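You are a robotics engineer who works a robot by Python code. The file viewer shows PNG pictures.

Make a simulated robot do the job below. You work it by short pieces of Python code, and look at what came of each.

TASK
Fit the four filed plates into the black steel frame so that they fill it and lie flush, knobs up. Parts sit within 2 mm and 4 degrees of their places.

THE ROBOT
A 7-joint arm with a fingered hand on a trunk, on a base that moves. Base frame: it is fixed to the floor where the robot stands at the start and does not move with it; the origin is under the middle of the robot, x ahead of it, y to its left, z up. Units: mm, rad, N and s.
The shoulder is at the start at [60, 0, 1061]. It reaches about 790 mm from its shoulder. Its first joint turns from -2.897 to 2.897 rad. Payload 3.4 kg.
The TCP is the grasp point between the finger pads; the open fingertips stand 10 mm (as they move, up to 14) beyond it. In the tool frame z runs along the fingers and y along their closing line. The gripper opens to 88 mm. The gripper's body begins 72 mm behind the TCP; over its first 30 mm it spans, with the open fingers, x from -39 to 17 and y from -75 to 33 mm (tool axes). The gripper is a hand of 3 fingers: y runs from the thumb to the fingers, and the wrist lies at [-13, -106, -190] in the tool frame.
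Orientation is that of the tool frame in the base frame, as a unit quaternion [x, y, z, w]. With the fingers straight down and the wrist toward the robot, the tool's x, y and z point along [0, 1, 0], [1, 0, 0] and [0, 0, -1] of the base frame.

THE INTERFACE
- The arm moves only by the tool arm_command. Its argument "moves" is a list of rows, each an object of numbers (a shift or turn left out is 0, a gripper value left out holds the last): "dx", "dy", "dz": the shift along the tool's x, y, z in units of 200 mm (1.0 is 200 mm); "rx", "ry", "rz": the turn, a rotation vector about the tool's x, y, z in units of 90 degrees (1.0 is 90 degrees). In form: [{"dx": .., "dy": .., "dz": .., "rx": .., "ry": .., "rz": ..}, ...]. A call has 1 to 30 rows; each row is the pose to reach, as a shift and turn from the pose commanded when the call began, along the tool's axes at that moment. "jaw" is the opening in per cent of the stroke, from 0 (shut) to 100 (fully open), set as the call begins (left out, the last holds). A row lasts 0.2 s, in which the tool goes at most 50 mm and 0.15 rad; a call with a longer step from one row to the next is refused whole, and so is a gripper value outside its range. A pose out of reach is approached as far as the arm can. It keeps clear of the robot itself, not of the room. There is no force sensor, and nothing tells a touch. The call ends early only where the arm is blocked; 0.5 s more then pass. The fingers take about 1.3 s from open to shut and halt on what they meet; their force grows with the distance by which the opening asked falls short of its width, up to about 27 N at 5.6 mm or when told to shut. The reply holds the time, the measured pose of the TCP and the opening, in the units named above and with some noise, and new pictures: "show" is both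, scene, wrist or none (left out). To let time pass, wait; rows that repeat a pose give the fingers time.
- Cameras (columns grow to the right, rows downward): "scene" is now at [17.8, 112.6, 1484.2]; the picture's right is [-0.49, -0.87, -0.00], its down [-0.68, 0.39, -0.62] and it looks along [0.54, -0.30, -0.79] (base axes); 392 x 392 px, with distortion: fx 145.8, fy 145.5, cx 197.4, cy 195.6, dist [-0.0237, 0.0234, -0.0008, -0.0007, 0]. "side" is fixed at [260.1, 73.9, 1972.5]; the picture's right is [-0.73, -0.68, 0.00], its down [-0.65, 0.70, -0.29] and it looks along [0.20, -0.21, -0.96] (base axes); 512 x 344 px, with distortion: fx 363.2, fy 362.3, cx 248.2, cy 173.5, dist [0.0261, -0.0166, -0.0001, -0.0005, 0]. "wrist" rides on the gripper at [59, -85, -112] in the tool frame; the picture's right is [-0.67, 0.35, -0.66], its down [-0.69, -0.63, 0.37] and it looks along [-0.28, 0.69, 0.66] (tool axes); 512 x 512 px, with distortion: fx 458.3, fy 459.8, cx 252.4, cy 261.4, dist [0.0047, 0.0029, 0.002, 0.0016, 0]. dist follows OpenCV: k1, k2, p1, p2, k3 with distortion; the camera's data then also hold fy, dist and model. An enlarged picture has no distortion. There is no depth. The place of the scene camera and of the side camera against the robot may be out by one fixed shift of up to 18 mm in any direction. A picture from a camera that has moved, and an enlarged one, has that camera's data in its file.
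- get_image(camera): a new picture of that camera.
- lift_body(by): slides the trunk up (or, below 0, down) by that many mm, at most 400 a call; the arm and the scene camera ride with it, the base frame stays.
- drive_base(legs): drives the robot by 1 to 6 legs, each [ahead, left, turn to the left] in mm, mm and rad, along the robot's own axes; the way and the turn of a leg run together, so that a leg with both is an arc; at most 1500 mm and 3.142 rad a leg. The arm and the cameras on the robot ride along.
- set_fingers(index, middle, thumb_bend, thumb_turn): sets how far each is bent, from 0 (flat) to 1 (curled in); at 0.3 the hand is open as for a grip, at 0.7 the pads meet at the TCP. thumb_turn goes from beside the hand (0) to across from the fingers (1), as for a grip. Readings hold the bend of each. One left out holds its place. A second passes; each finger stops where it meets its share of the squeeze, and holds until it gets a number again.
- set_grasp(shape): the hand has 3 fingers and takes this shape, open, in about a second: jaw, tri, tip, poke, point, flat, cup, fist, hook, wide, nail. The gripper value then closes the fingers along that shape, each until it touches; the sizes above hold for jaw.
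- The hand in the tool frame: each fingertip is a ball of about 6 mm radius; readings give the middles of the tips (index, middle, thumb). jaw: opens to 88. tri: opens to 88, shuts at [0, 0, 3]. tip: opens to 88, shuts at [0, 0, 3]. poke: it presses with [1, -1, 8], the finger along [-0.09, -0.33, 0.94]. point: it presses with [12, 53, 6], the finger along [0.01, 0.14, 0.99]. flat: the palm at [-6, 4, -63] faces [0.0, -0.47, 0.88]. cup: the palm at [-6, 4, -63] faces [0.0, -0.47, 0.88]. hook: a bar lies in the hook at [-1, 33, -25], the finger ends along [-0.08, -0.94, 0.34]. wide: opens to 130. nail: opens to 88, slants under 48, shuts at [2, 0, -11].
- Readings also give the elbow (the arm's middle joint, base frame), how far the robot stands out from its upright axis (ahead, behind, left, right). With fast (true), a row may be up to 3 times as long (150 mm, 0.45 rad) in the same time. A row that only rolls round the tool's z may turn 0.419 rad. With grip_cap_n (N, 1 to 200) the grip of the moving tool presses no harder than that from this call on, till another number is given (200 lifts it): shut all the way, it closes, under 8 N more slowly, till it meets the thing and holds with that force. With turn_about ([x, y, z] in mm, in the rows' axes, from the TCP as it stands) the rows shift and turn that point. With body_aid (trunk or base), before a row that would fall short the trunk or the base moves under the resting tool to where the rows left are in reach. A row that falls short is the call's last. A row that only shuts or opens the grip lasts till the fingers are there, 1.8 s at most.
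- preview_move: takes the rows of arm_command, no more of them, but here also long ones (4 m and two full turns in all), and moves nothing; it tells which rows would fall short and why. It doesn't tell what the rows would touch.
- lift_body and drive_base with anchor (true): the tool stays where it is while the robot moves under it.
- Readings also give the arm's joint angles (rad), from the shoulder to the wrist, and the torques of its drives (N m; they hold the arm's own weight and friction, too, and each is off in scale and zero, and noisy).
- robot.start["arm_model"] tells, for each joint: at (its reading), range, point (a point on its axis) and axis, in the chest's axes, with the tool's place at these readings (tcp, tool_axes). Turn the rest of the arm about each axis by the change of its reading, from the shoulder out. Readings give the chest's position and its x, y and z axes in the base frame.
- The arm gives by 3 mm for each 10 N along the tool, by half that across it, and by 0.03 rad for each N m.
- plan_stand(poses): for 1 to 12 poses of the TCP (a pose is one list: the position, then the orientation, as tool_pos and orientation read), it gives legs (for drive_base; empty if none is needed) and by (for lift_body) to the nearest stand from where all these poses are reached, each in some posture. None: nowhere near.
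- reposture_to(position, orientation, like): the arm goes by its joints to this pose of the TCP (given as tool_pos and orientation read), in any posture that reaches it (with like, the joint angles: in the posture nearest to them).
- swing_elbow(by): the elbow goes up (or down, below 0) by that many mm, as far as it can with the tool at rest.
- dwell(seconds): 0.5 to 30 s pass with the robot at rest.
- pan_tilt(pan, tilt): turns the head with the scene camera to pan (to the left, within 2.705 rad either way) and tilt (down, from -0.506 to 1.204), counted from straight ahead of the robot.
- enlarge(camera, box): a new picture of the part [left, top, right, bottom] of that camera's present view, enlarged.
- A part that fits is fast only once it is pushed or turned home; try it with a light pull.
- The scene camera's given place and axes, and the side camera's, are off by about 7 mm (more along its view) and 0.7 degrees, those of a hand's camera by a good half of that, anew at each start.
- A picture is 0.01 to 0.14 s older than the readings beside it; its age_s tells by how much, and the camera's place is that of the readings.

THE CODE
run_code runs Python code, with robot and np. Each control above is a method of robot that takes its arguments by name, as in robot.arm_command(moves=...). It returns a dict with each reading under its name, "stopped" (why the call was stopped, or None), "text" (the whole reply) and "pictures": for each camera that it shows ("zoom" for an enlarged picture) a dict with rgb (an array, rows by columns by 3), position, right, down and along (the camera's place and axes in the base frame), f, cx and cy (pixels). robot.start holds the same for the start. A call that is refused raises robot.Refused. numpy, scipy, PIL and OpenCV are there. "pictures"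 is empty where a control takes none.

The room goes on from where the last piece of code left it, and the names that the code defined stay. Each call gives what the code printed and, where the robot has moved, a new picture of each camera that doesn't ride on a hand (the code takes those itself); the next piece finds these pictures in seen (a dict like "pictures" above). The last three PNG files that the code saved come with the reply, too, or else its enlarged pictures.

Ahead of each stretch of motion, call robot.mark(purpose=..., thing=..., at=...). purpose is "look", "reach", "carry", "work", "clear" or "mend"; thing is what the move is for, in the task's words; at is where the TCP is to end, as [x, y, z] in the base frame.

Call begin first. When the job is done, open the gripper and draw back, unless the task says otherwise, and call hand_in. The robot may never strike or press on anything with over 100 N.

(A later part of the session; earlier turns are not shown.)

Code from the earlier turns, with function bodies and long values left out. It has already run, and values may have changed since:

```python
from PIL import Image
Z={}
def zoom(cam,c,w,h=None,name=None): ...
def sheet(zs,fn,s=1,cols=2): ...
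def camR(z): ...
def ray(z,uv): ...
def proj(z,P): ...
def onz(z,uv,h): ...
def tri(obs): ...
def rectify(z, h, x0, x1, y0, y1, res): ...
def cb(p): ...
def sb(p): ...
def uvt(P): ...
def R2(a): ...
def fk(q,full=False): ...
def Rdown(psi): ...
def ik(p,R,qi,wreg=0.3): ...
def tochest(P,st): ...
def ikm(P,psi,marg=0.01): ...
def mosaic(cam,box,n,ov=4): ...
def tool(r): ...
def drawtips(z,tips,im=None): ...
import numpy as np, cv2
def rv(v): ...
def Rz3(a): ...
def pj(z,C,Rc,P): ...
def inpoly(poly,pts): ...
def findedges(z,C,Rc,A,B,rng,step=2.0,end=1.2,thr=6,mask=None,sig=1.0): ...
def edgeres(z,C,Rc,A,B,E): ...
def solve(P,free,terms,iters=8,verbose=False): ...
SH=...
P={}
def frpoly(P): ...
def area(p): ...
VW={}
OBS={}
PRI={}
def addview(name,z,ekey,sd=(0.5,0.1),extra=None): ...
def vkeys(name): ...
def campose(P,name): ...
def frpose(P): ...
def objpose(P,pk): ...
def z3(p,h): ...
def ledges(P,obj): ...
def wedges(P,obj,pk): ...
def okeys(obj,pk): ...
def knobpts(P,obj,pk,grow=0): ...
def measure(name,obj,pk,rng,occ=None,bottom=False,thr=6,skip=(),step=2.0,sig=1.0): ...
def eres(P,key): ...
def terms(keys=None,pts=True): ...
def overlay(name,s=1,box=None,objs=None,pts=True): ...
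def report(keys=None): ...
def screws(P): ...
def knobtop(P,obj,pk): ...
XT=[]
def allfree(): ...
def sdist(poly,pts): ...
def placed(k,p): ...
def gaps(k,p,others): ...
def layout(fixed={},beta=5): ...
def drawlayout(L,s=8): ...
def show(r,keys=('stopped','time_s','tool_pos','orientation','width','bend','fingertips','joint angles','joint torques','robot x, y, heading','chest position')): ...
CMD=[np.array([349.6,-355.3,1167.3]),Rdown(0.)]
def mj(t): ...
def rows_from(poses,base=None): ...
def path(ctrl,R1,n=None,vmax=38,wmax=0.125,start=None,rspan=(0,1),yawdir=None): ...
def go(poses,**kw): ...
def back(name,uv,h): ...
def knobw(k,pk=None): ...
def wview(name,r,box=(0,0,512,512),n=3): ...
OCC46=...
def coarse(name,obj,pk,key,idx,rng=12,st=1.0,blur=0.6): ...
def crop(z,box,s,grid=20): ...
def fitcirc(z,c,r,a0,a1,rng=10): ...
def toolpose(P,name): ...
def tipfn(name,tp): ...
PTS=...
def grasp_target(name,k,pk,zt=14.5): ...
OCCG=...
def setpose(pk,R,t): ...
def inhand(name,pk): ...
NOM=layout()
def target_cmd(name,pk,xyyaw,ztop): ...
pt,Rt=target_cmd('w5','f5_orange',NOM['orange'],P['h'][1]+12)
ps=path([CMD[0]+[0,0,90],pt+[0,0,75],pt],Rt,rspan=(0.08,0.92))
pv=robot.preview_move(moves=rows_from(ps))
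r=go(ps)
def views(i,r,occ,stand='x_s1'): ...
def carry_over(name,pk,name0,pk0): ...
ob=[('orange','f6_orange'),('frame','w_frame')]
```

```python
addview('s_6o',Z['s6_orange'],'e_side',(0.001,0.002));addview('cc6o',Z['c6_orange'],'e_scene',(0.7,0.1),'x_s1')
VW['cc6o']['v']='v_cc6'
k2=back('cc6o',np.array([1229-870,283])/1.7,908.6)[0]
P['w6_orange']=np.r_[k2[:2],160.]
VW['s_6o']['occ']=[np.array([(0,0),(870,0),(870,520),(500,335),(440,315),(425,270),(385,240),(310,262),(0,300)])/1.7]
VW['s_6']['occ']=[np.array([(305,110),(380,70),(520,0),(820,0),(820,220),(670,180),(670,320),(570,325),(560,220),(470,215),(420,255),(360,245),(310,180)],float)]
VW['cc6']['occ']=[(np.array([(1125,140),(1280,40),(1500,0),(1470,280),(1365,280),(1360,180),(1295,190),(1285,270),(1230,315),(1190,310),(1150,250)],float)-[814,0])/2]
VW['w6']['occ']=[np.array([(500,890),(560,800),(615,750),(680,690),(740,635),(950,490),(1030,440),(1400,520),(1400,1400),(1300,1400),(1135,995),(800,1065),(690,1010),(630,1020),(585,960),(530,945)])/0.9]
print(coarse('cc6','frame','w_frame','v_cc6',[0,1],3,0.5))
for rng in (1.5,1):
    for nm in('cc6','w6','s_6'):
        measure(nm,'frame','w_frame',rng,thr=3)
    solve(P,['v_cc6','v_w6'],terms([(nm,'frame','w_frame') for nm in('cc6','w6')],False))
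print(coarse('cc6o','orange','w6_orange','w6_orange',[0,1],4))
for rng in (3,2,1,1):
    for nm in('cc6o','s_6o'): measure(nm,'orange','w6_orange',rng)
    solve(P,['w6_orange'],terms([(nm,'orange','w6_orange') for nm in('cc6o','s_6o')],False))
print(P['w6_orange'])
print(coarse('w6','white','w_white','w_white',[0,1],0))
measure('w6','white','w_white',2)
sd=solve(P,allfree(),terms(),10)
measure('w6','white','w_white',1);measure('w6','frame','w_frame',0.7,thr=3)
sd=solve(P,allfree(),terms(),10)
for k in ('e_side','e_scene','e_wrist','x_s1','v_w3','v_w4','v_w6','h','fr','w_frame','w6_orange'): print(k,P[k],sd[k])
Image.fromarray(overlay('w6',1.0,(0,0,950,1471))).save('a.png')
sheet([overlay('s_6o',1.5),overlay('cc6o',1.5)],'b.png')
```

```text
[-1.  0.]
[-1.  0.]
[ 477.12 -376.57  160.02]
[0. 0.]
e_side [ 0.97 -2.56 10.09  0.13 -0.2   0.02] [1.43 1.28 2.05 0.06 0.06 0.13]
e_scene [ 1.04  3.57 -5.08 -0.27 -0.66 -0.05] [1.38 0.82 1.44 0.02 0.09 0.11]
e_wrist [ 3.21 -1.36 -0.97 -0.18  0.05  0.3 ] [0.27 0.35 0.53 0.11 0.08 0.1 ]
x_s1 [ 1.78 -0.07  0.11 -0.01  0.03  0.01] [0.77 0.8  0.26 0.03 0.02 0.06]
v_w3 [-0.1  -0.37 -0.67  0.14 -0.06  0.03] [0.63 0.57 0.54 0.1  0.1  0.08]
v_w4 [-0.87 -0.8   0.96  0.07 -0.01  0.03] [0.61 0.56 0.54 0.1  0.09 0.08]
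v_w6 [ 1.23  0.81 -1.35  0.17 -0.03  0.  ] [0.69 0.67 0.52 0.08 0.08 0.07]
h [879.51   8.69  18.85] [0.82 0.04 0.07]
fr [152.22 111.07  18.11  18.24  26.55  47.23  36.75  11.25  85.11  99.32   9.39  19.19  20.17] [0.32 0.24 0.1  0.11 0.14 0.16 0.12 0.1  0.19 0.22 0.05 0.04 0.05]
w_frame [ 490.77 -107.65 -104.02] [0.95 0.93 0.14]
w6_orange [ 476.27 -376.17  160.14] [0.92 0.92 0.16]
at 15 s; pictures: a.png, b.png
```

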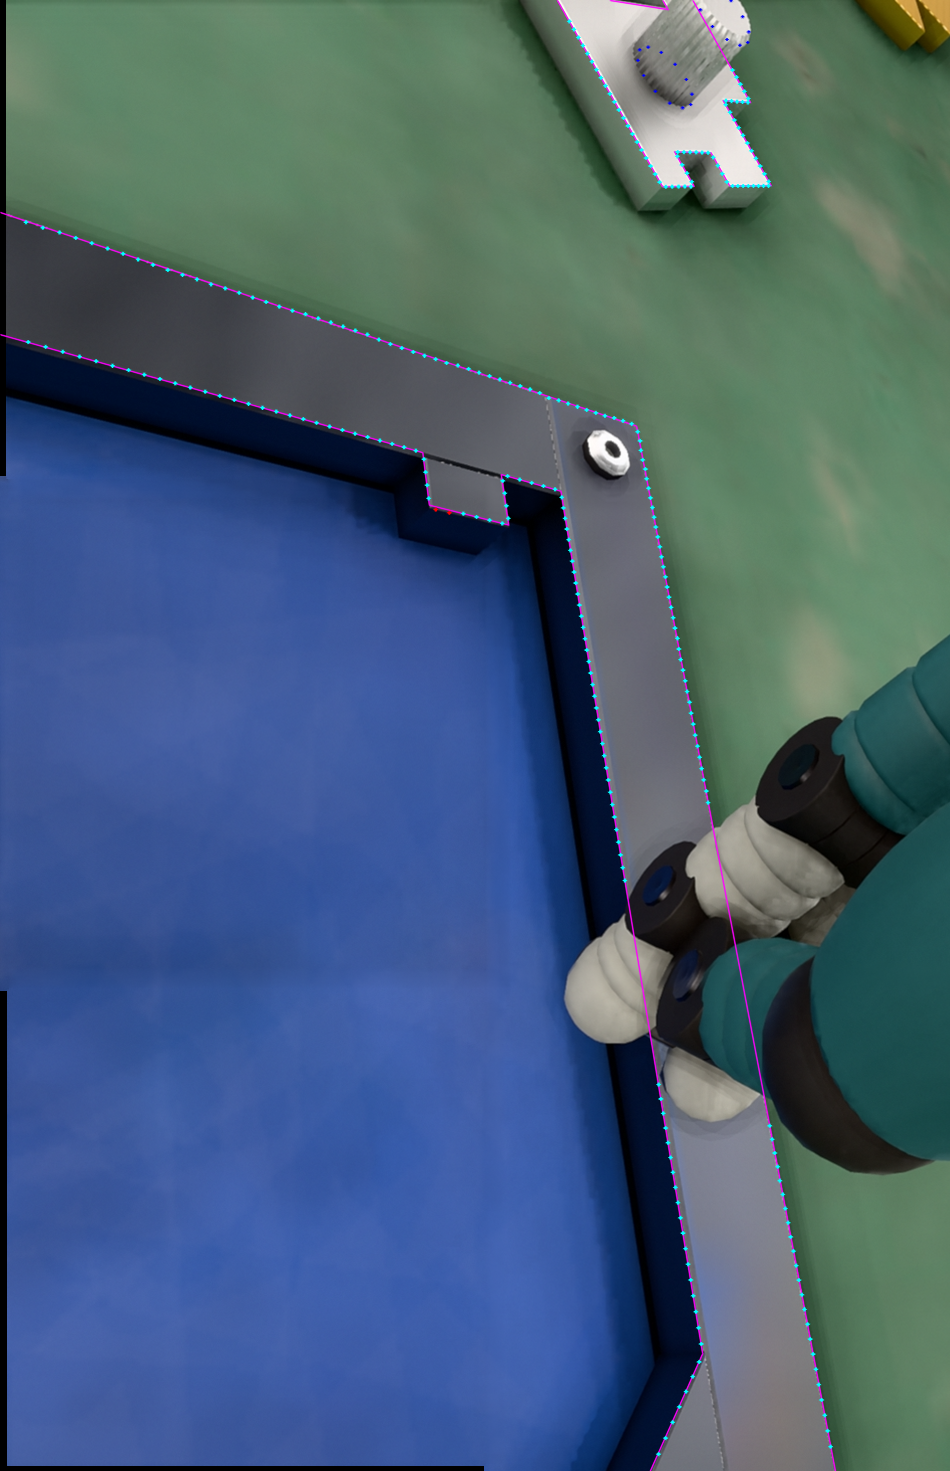

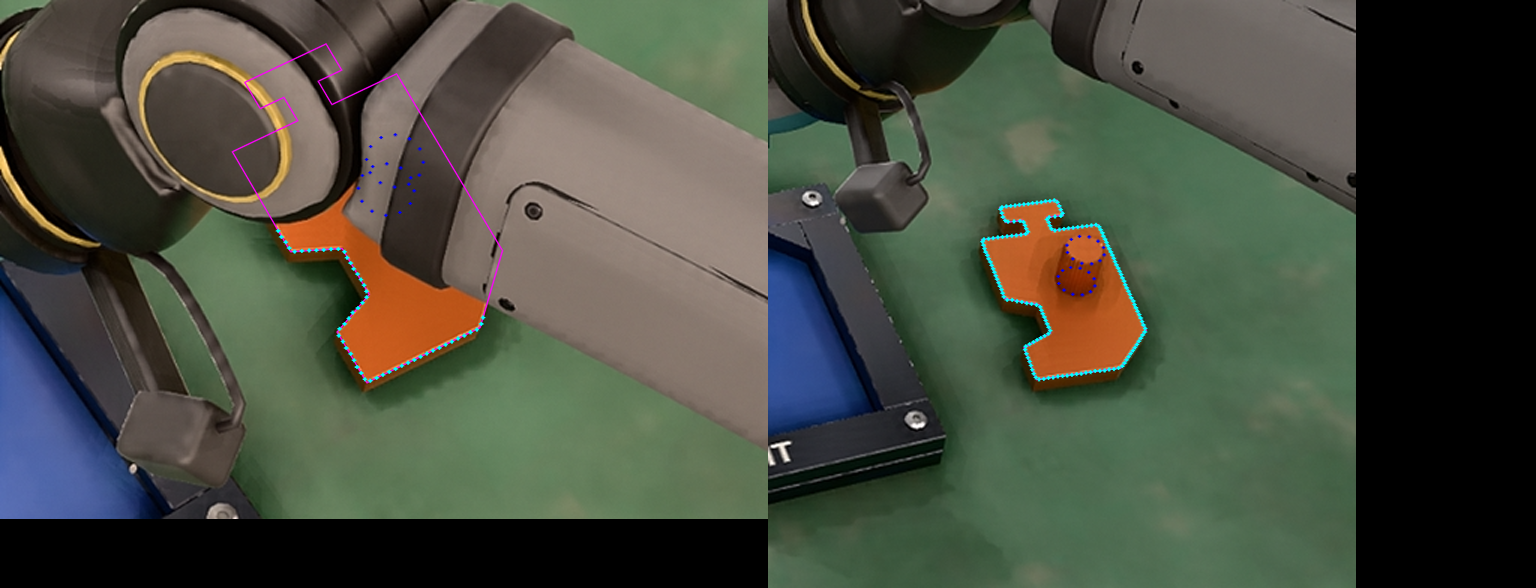

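```python
def knob_in_tool(P,name,k,pk,h=8):
    R,t=toolpose(P,name);Ro,to=objpose(P,pk);return R.T@(to+Ro@np.r_[P['kn_'+k],h]-t)
XT.append((vkeys('w5')+okeys('orange','f5_orange')+['kn_orange'],lambda P:(knob_in_tool(P,'w5','orange','f5_orange')[:2]-[-2.5,-2.6])/0.5,0))
PTS.append(('w4',(lambda P:knobtop(P,'orange','w2_orange')),['kn_orange','knob','h','w2_orange'],np.array([[607/1.2+200,478/1.2+600]]),3.))
sd=solve(P,allfree(),terms(),10)
for k in ('e_wrist','x_s1','v_w3','v_w4','v_w6','h','fr','w_frame','w6_orange','knob','kn_orange'): print(k,P[k],sd[k])
print(knob_in_tool(P,'w5','orange','f5_orange',0))
def cmd_for(name,Rd,td):
    R,t=toolpose(P,name);p0,R0=VW[name]['cmd'];return p0+(td-t),Rd@R.T@R0
KT=np.array([-2.3,-1.0])
Rg=Rdown(np.radians(-68));kw_=knobw('orange','w6_orange');hov=kw_+[0,0,40]-Rg[:,:2]@KT
pt,Rt=cmd_for('w6',Rg,hov);print(kw_,pt)
ps=path([CMD[0]+[0,0,40],pt+[0,0,45],pt],Rt,wmax=0.14);print(len(ps),robot.preview_move(moves=rows_from(ps))['text'])
robot.mark(purpose='mend',thing='orange plate',at=[float(x) for x in pt-[0,0,26]])
r=go(ps,jaw=46)
def wv(i,r,occ,stand):
    nm='w%d'%i;wview(nm,r);VW[nm]['x']=stand;VW[nm]['occ']=[occ] if occ is not None else [];PRI['v_'+nm]=(np.zeros(6),np.array([1,1,1,.15,.15,.15]));return nm
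def fitview(nm,k,pk,cr=5):
    print('coarse',coarse(nm,k,pk,'v_'+nm,[0,1],cr))
    for rng in (2,1.2,0.7):
        measure(nm,k,pk,rng,bottom=rng<1.5);sd=solve(P,['v_'+nm],terms([(nm,k,pk)],False))
    print(P['v_'+nm]);report([(nm,k,pk)]);print('knob in tool',knob_in_tool(P,nm,k,pk,0))
nm=wv(7,r,OCC46,'x_s1');fitview(nm,'orange','w6_orange')
Image.fromarray(overlay(nm,0.8,(0,400,1000,1471))).save('a.png')
```

```text
e_wrist [ 3.19 -1.47 -1.54 -0.18  0.06  0.31] [0.27 0.34 0.49 0.11 0.08 0.1 ]
x_s1 [ 1.63 -0.    0.12 -0.01  0.03  0.  ] [0.77 0.79 0.26 0.03 0.02 0.06]
v_w3 [-0.36 -0.39 -0.62  0.13 -0.04  0.04] [0.62 0.57 0.54 0.1  0.1  0.08]
v_w4 [-1.13 -0.82  1.03  0.05  0.    0.03] [0.61 0.56 0.54 0.1  0.09 0.08]
v_w6 [ 1.35  0.97 -1.27  0.18 -0.03  0.01] [0.69 0.66 0.52 0.08 0.08 0.07]
h [880.17   8.68  18.82] [0.79 0.04 0.07]
fr [152.07 110.94  18.1   18.22  26.53  47.18  36.71  11.24  85.02  99.22   9.38  19.18  20.15] [0.32 0.24 0.1  0.11 0.14 0.15 0.12 0.1  0.19 0.22 0.05 0.04 0.04]
w_frame [ 490.27 -107.51 -104.01] [0.94 0.93 0.14]
w6_orange [ 475.81 -375.75  160.15] [0.9  0.91 0.16]
knob [ 8.3  22.24] [1.   0.53]
kn_orange [ 0.19 -0.84] [0.45 0.53]
[-2.98 -1.94 13.46]
[ 475.91 -374.89  888.84] [ 475.64 -375.01  928.85]
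17 every row is in reach
fingertips at the last pose, as now bent (base frame): [[481.0, -371.0, 927.0], [468.0, -378.0, 928.0], [478.0, -381.0, 931.0]]
stopped None; time_s 19.1; tool_pos [478.2, -375.2, 930.2]; width 39.2; fingertips [[5.6, 26.0, 2.9], [-8.9, 25.5, 2.9], [0.3, -26.8, 2.1]]; joint angles [-1.588, -0.375, -2.197, 2.086, -1.299, 0.581, 1.506]; joint torques [-0.08, 6.82, 2.22, -4.43, -0.31, 0.02, 0.02]; 
  read-cmd [ 2.56 -0.19  1.35] [ 0.13 -0.3   0.11]
cam in tool [  58.46  -85.39 -112.56] in cmd [  59.95  -84.37 -114.25]
coarse [-1.  0.]
[-1.06 -0.04 -0.16  0.05 -0.02  0.09]
('w7', 'orange', 'w6_orange') 150 median mm 0.015
knob in tool [-3.21 -1.13 40.89]
at 19 s; pictures: scene, side, a.png
```

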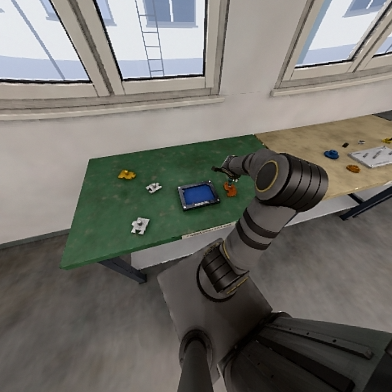

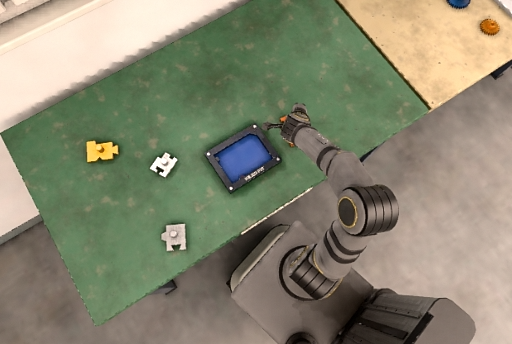

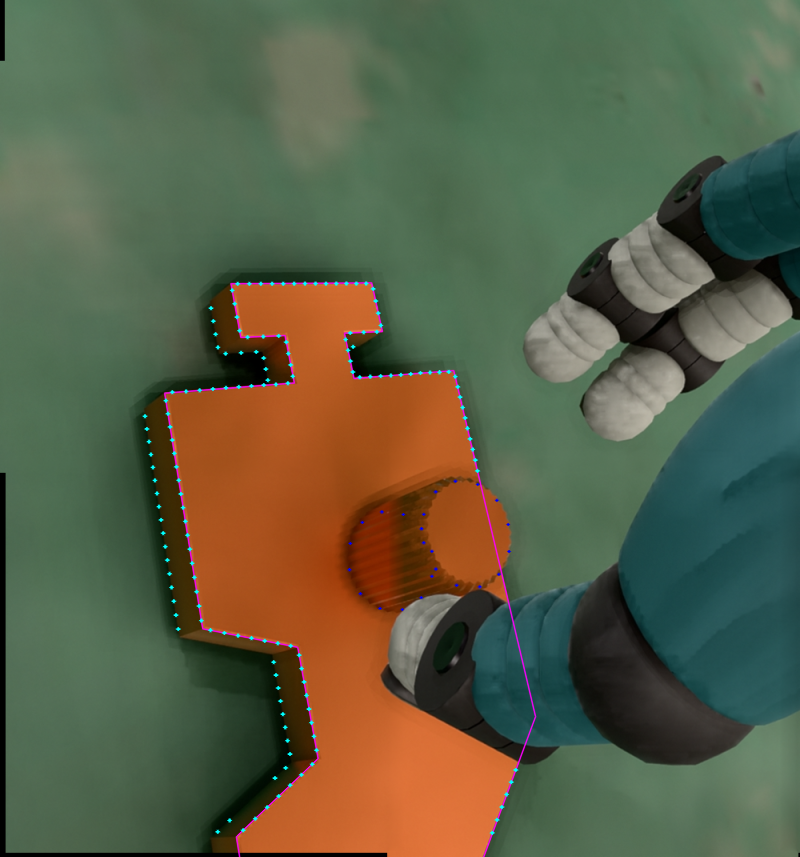

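```python
def grasp_shift(name,k,pk,zt=13.0):
    R,t=toolpose(P,name);kb=R.T@(knobw(k,pk)-t);n=R.T@[0,0,1.]
    return kb+n*(zt-3)-np.r_[KT,3]
d=grasp_shift('w7','orange','w6_orange');tgt=CMD[0]+CMD[1]@d;print(d)
r=go(path([tgt+[0,0,d[2]/2],tgt],CMD[1],n=4))
r=go([(tgt,CMD[1])],jaw=0)
nm=wv(8,r,OCCG,'x_s1');P['v_w8'][:]=P['v_w7']
def fitheld(nm,k,pk,cr=4):
    c=coarse(nm,k,pk,pk,[0,1],cr) if cr else None
    for rng in (2,1.2,0.7,0.7):
        measure(nm,k,pk,rng,bottom=rng<1.5);sd=solve(P,[pk],terms([(nm,k,pk)],False))
    Ri,ti=inhand(nm,pk);print(pk,P[pk],'in hand',ti,np.degrees(Ri[:2,2]),round(np.degrees(np.arctan2(Ri[1,0],Ri[0,0])),2));report([(nm,k,pk)])
setpose('f8_orange',*objpose(P,'w6_orange'));fitheld('w8','orange','f8_orange')
Image.fromarray(overlay(nm,0.9,(100,500,1000,1471))).save('a.png')
if r['width']>3:
    r=go(path([CMD[0]+[0,0,18]],CMD[1],n=3))
    nm=wv(9,r,OCCG,'x_s1');P['v_w9'][:]=P['v_w7'];carry_over('w9','f9_orange','w8','f8_orange');fitheld('w9','orange','f9_orange')
    Image.fromarray(overlay(nm,0.9,(100,500,1000,1471))).save('b.png')
```

```text
[-0.85 -0.17 27.89]
stopped None; time_s 20.4; tool_pos [476.3, -374.2, 901.7]; width 39.2; fingertips [[5.6, 26.0, 2.9], [-8.9, 25.5, 2.9], [0.3, -26.8, 2.1]]; joint angles [-1.602, -0.469, -2.206, 2.107, -1.485, 0.606, 1.658]; joint torques [-0.4, 7.35, 2.08, -3.81, -0.31, -0.07, 0.05]; 
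  read-cmd [1.58 0.9  0.74] [ 0.13 -0.3   0.11]
stopped None; time_s 22.5; tool_pos [476.6, -374.5, 901.4]; width 8.0; fingertips [[1.8, 3.9, 1.9], [-9.4, 3.8, 1.2], [0.7, -2.9, -0.1]]; joint angles [-1.604, -0.469, -2.208, 2.107, -1.487, 0.606, 1.66]; joint torques [0.38, 8.21, 2.61, -3.81, -0.07, -0.03, -0.05]; 
  read-cmd [1.88 0.6  0.44] [ 0.13 -0.3   0.23]
cam in tool [  59.47  -84.17 -112.06] in cmd [  60.47  -84.25 -112.84]
f8_orange [266.33  45.75  -8.65   1.53  -0.79 -98.81] in hand [-8.47 -1.52 10.34] [-0.63 -1.76] -134.87
('w8', 'orange', 'f8_orange') 50 median mm 0.043
stopped None; time_s 23.8; tool_pos [476.3, -373.5, 917.9]; width 0.0; fingertips [[5.5, 4.9, 4.3], [-9.1, 2.6, 3.7], [0.2, -4.3, 2.2]]; joint angles [-1.557, -0.426, -2.157, 2.101, -1.391, 0.607, 1.576]; joint torques [0.17, 7.55, 2.31, -4.56, -0.24, -0.07, -0.03]; 
  read-cmd [ 1.58  1.6  -1.06] [ 0.13 -0.3   0.11]
cam in tool [  58.97  -82.92 -113.36] in cmd [  60.22  -83.92 -112.64]
f9_orange [ 263.98   45.89   13.27   -0.42   -4.8  -101.33] in hand [-7.22 -3.64  5.92] [ 3.51 -3.88] -132.27
('w9', 'orange', 'f9_orange') 19 median mm 0.022
at 24 s; pictures: scene, side, a.png, b.png
```

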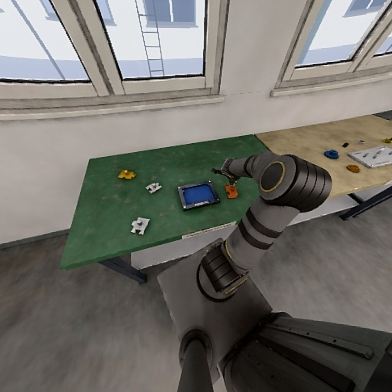

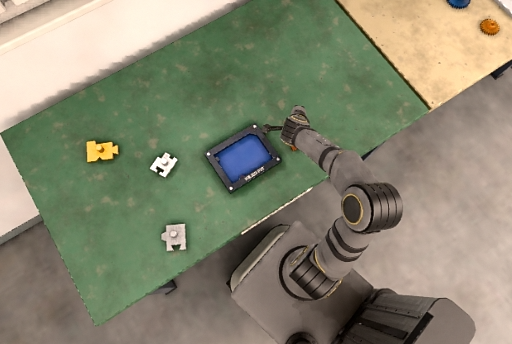

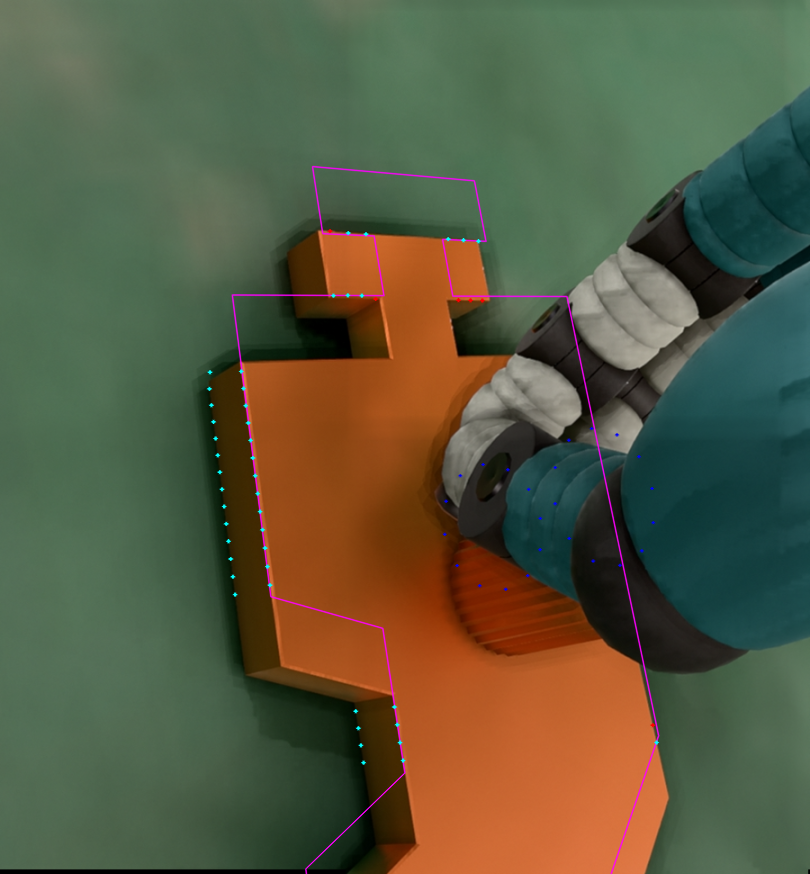

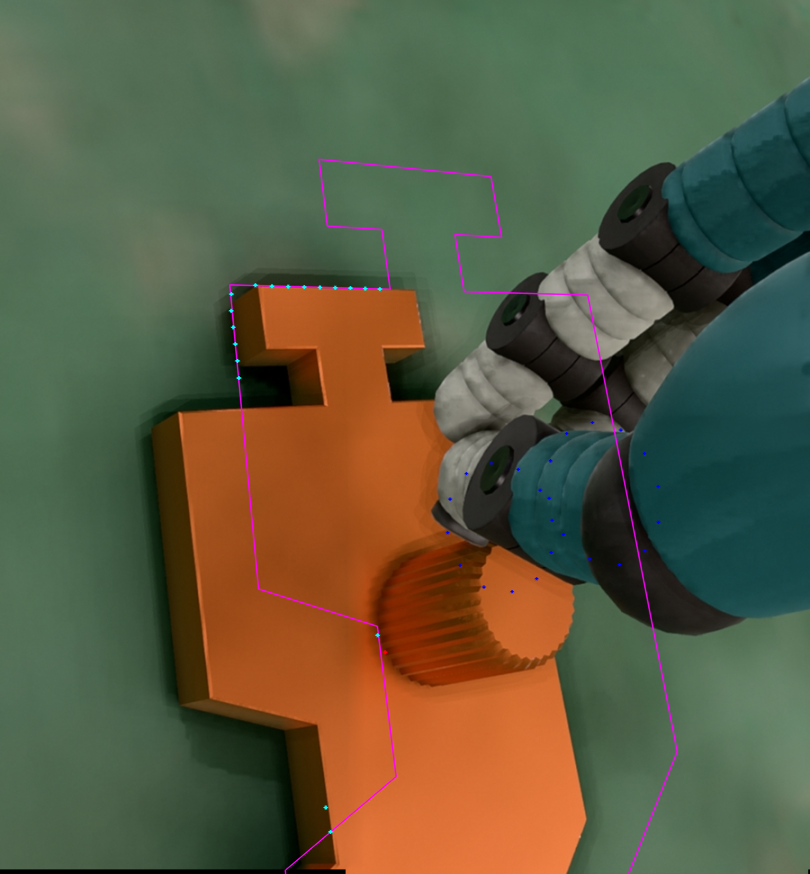

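```python
for k_ in [k for k in OBS if k[0] in('w8','w9')]: del OBS[k_]
for k_ in ('f8_orange','f9_orange','f6_orange'): P.pop(k_,None)
OCC0=np.array([(570,940),(640,860),(700,790),(790,670),(1080,515),(1150,488),(1500,560),(1500,1500),(1440,1500),(1280,1150),(940,1230),(850,1250),(750,1190),(640,1120),(570,1080)],float)
VW['w9']['occ']=[OCC0];VW['w8']['occ']=[OCC0]
P['w9_orange']=P['w6_orange'].copy();print(coarse('w9','orange','w9_orange','w9_orange',[0,1],20))
for rng in (3,2,1,0.7):
    measure('w9','orange','w9_orange',rng,bottom=rng<1.5);solve(P,['w9_orange','v_w9'],terms([('w9','orange','w9_orange')],False))
print(P['w9_orange']-P['w6_orange'],P['v_w9'],knob_in_tool(P,'w9','orange','w9_orange',0))
fitview('w8','orange','w9_orange',3)
ims=[]
for nm in('w5','w8','w9'):
    R,t=toolpose(P,nm);C,Rc=campose(P,nm);z=VW[nm]['z'];im=overlay(nm,1,pts=False)
    for tp in np.array(VW[nm]['r']['fingertips'])@R.T+t:
        u=pj(z,C,Rc,tp[None])[0];cv2.circle(im,(int(u[0]),int(u[1])),int(5.8*z['f']/((tp-C)@Rc[2])),(255,255,0),1,cv2.LINE_AA)
    ims.append(im[700:1350,400:900])
sheet(ims,'a.png',cols=3)
```

```text
[-13.   3.]
[-13.6    2.04  -3.95] [-0.   -0.    0.42  0.04 -0.07  0.  ] [-15.5   -8.83  29.88]
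coarse [0. 0.]
[-0.91  0.97  0.71  0.02 -0.17 -0.27]
('w8', 'orange', 'w9_orange') 127 median mm 0.018
knob in tool [-14.46  -7.14  12.66]
at 24 s; pictures: a.png
```

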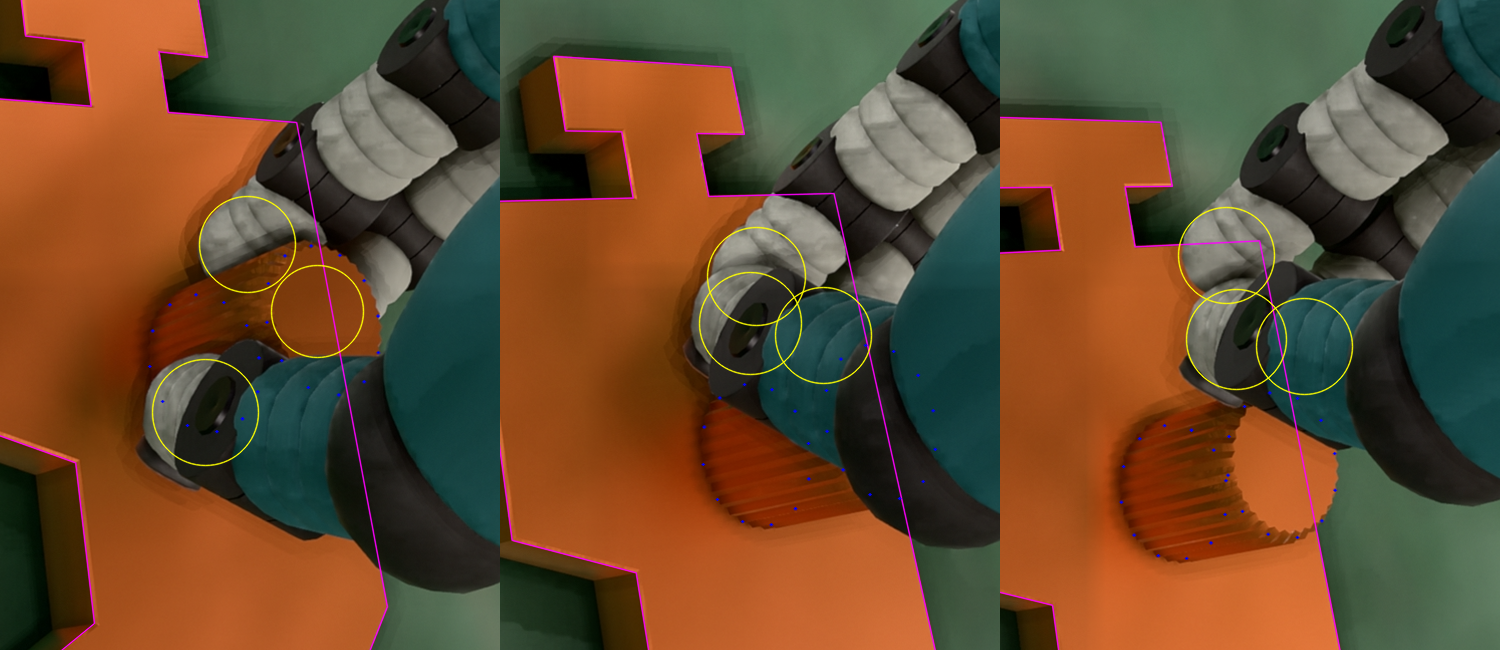

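```python
KT=np.array([-0.8,0.3])
d=grasp_shift('w9','orange','w9_orange',13.5);tgt=CMD[0]+CMD[1]@d;print(d)
robot.mark(purpose='mend',thing='orange plate',at=[float(x) for x in tgt])
r=go(path([CMD[0]+[0,0,14],tgt+[0,0,d[2]+10],tgt],CMD[1],n=8),jaw=42)
nm=wv(10,r,OCC46,'x_s1');fitview(nm,'orange','w9_orange',3)
Image.fromarray(overlay(nm,0.8,(100,500,1000,1471))).save('a.png')
```

```text
[-14.63  -9.17  16.38]
stopped None; time_s 25.8; tool_pos [459.7, -370.5, 902.8]; width 36.8; fingertips [[4.4, 24.1, 2.6], [-9.0, 25.4, 3.1], [0.0, -24.3, 1.7]]; joint angles [-1.534, -0.414, -2.182, 2.171, -1.491, 0.559, 1.669]; joint torques [-0.47, 6.59, 1.68, -3.7, -0.3, -0.06, 0.07]; 
  read-cmd [2.02 1.55 0.17] [ 0.15 -0.41  0.11]
cam in tool [  57.62  -84.59 -112.48] in cmd [  59.03  -85.42 -113.07]
coarse [ 2. -1.]
[ 1.44 -1.93 -0.38  0.09 -0.05  0.16]
('w10', 'orange', 'w9_orange') 144 median mm 0.020
knob in tool [ 0.09 -0.46 13.41]
at 26 s; pictures: scene, side, a.png
```

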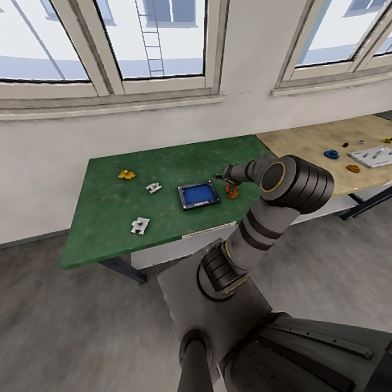

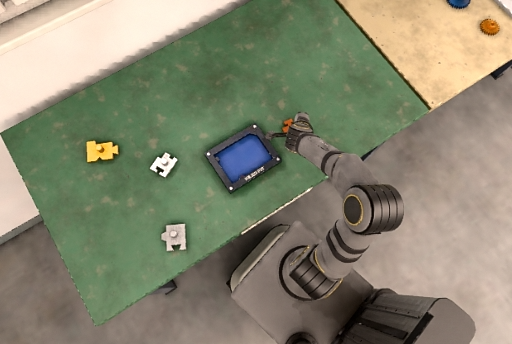

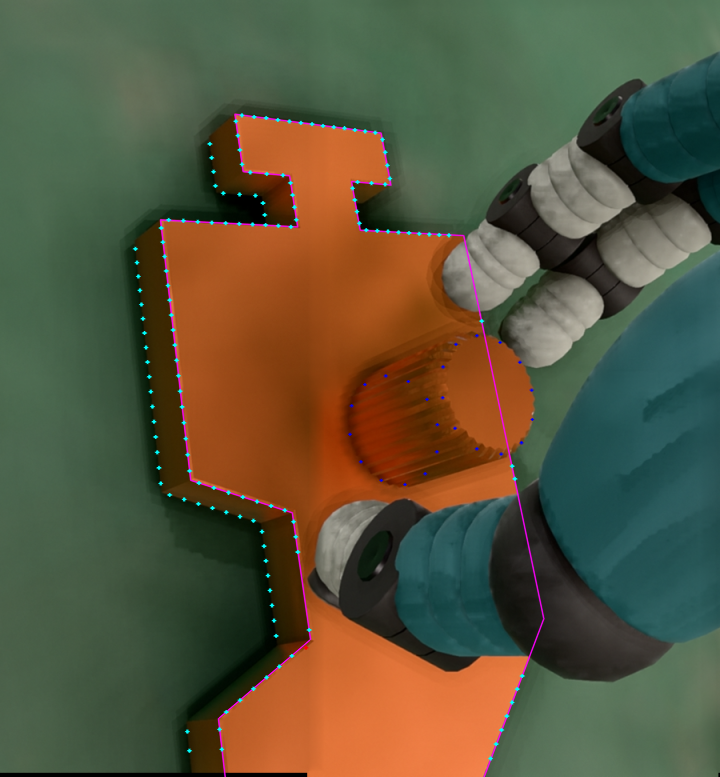

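```python
tgt=CMD[0]+CMD[1]@np.array([0.7,-0.3,0])
r=go([(tgt,CMD[1])]*3,jaw=12.5,grip_cap_n=12);print(r['bend'])
nm=wv(11,r,OCCG,'x_s1');P['v_w11'][:]=P['v_w10']
setpose('f11_orange',*objpose(P,'w9_orange'));fitheld('w11','orange','f11_orange');print(knob_in_tool(P,'w11','orange','f11_orange',0))
Image.fromarray(overlay(nm,0.9,(100,500,1000,1471))).save('a.png')
```

```text
stopped None; time_s 27.3; tool_pos [459.8, -370.3, 902.7]; width 16.9; fingertips [[4.4, 13.1, 3.1], [-9.9, 11.6, 1.1], [0.4, -11.0, 0.9]]; joint angles [-1.534, -0.414, -2.182, 2.173, -1.494, 0.559, 1.672]; joint torques [0.23, 7.63, 1.83, -4.04, -0.32, 0.01, 0.05]; 
  read-cmd [1.58 1.2  0.07] [ 0.13 -0.3   0.23]
[0.64, 0.66, 0.63, 1.0]
cam in tool [  57.51  -84.65 -112.46] in cmd [  58.45  -85.4  -112.87]
f11_orange [267.35  38.5  -10.24   0.01  -0.05 -99.3 ] in hand [-0.82  2.99 13.38] [ 0.29 -0.21] -134.39
('w11', 'orange', 'f11_orange') 154 median mm 0.018
[-0.36  2.26 13.38]
at 27 s; pictures: scene, side, a.png
```

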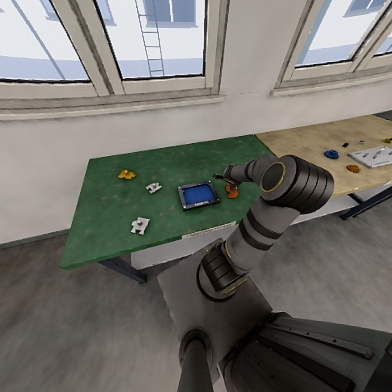

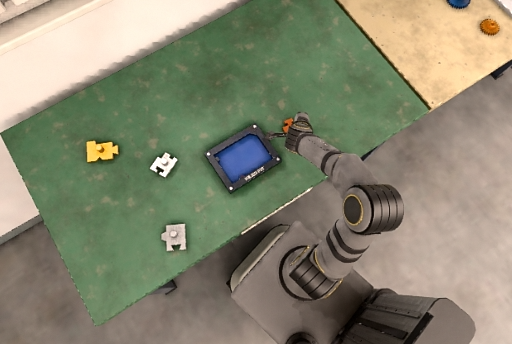

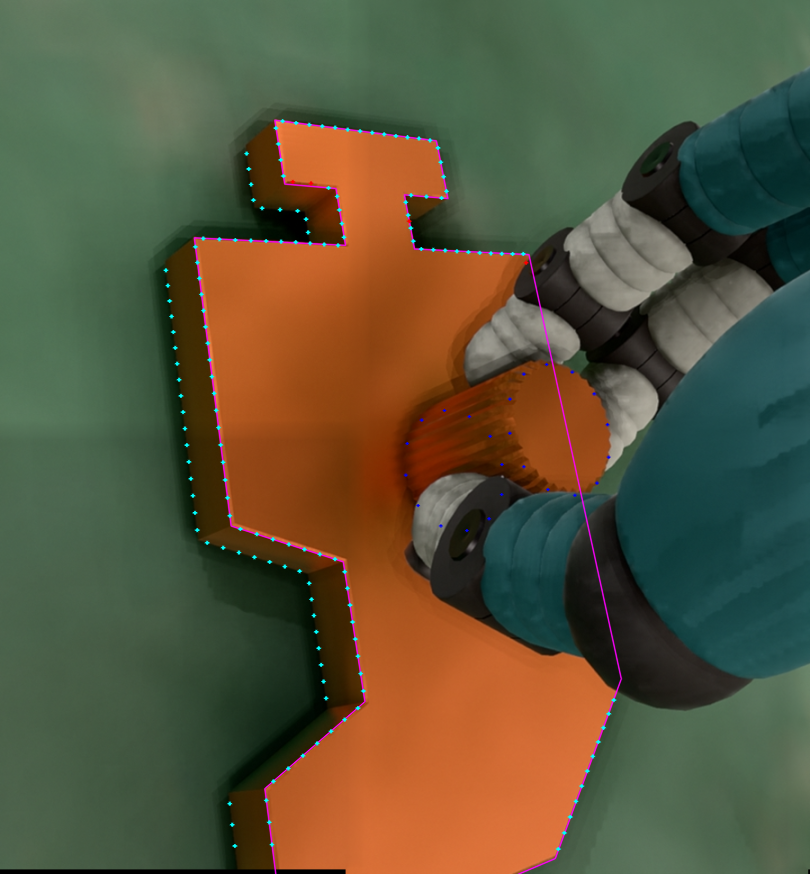

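```python
r=go(path([CMD[0]+[0,0,20]],CMD[1],n=4));print(r['bend'])
nm=wv(12,r,OCCG,'x_s1');P['v_w12'][:]=P['v_w10'];carry_over('w12','f12_orange','w11','f11_orange');fitheld('w12','orange','f12_orange');print(knob_in_tool(P,'w12','orange','f12_orange',0))
Image.fromarray(overlay(nm,0.9,(100,500,1000,1471))).save('a.png')
```

```text
stopped None; time_s 28.6; tool_pos [461.4, -372.3, 922.8]; width 15.1; fingertips [[4.4, 13.1, 3.1], [-8.3, 12.2, 1.1], [0.5, -10.9, 1.7]]; joint angles [-1.473, -0.361, -2.117, 2.159, -1.361, 0.559, 1.552]; joint torques [0.32, 8.15, 2.8, -5.74, -0.37, -0.08, 0.02]; 
  read-cmd [ 3.18 -0.8   0.17] [ 0.13 -0.3   0.23]
[0.64, 0.66, 0.64, 1.0]
cam in tool [  57.31  -85.49 -112.06] in cmd [  58.98  -83.78 -112.57]
f12_orange [268.71  39.31   8.26  -2.36  -2.47 -99.76] in hand [-1.53  3.18 14.4 ] [ 3.58 -0.89] -133.8
('w12', 'orange', 'f12_orange') 153 median mm 0.015
[-1.06  2.45 14.44]
at 29 s; pictures: scene, side, a.png
```

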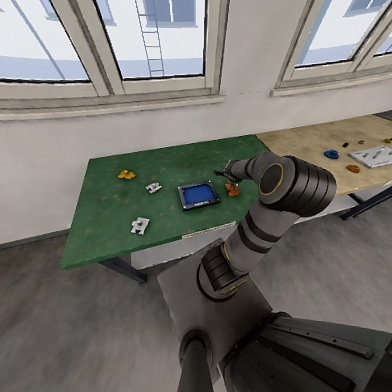

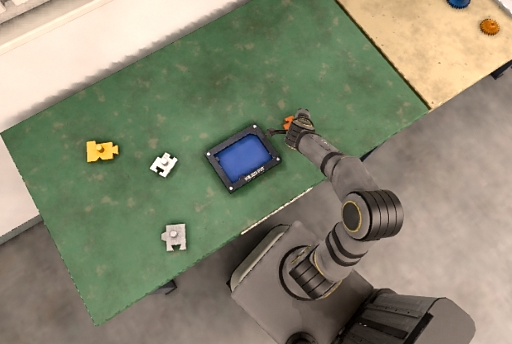

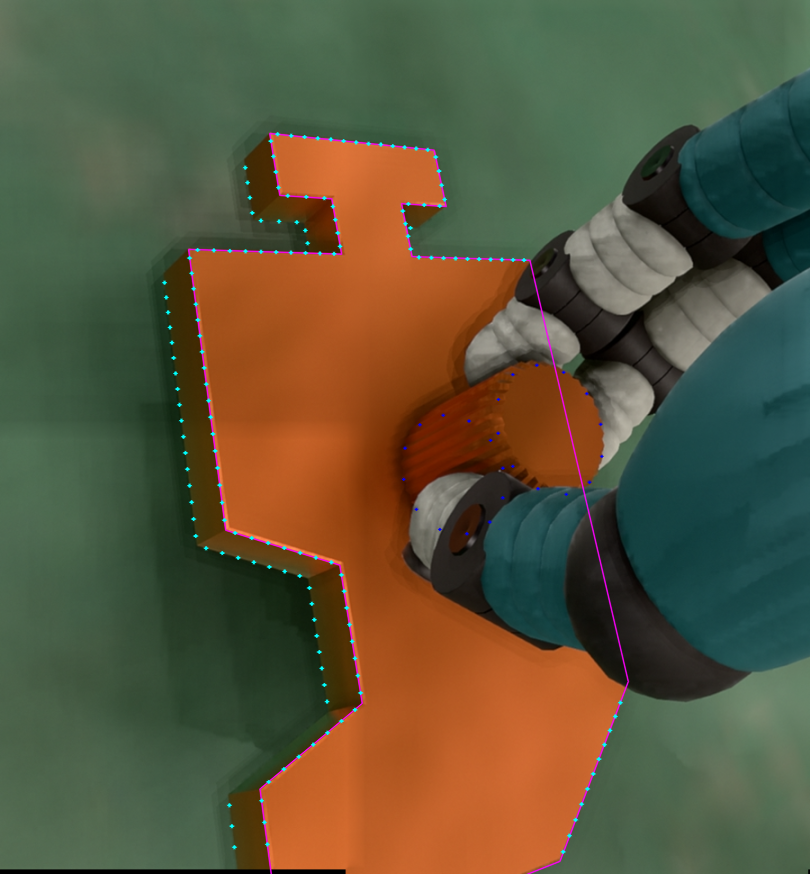

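```python
NOM=layout()
pt,Rt=target_cmd('w12','f12_orange',NOM['orange'],P['h'][1]+11);print(NOM['orange'],pt,Rt)
ps=path([CMD[0]+[0,0,38],pt+[0,0,22],pt],Rt,wmax=0.135);print(len(ps),[int(p[2]) for p,_ in ps],robot.preview_move(moves=rows_from(ps))['text'])
robot.mark(purpose='carry',thing='orange plate',at=[float(x) for x in pt-[0,0,20]])
r=go(ps)
views(13,r,OCCG);carry_over('w13','f13_orange','w12','f12_orange')
ob=[('orange','f13_orange'),('frame','w_frame')]
Image.fromarray(overlay('w13',0.8,(0,0,1000,1471),objs=ob)).save('a.png')
sheet([overlay('s_13',1,objs=ob),overlay('cc13',2,objs=ob)],'b.png')
```

```text
[101.45  89.46  -0.06] [ 544.35 -225.83  934.14] [[-0.52  0.85 -0.04]
 [ 0.85  0.53  0.04]
 [ 0.06 -0.01 -1.  ]]
18 [924, 928, 934, 939, 943, 946, 948, 950, 950, 950, 950, 949, 948, 945, 942, 939, 935, 934] every row is in reach
fingertips at the last pose, as now bent (base frame): [[555.0, -215.0, 932.0], [561.0, -227.0, 932.0], [537.0, -231.0, 933.0]]
stopped None; time_s 32.5; tool_pos [546.9, -226.2, 933.4]; width 13.8; fingertips [[5.3, 12.6, 3.2], [-9.4, 11.7, 2.0], [0.6, -12.9, 2.3]]; joint angles [-1.422, -1.218, -1.592, 1.88, -0.878, 0.901, -0.543]; joint torques [-0.43, 8.79, 7.73, -2.99, 0.46, -0.62, 0.03]; 
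  read-cmd [ 2.55 -0.37 -0.74] [-0.15 -0.25 -0.3 ]
cam in tool [  58.81  -86.19 -112.95] in cmd [  58.06  -84.19 -111.85]
at 33 s; pictures: scene, side, a.png, b.png
```

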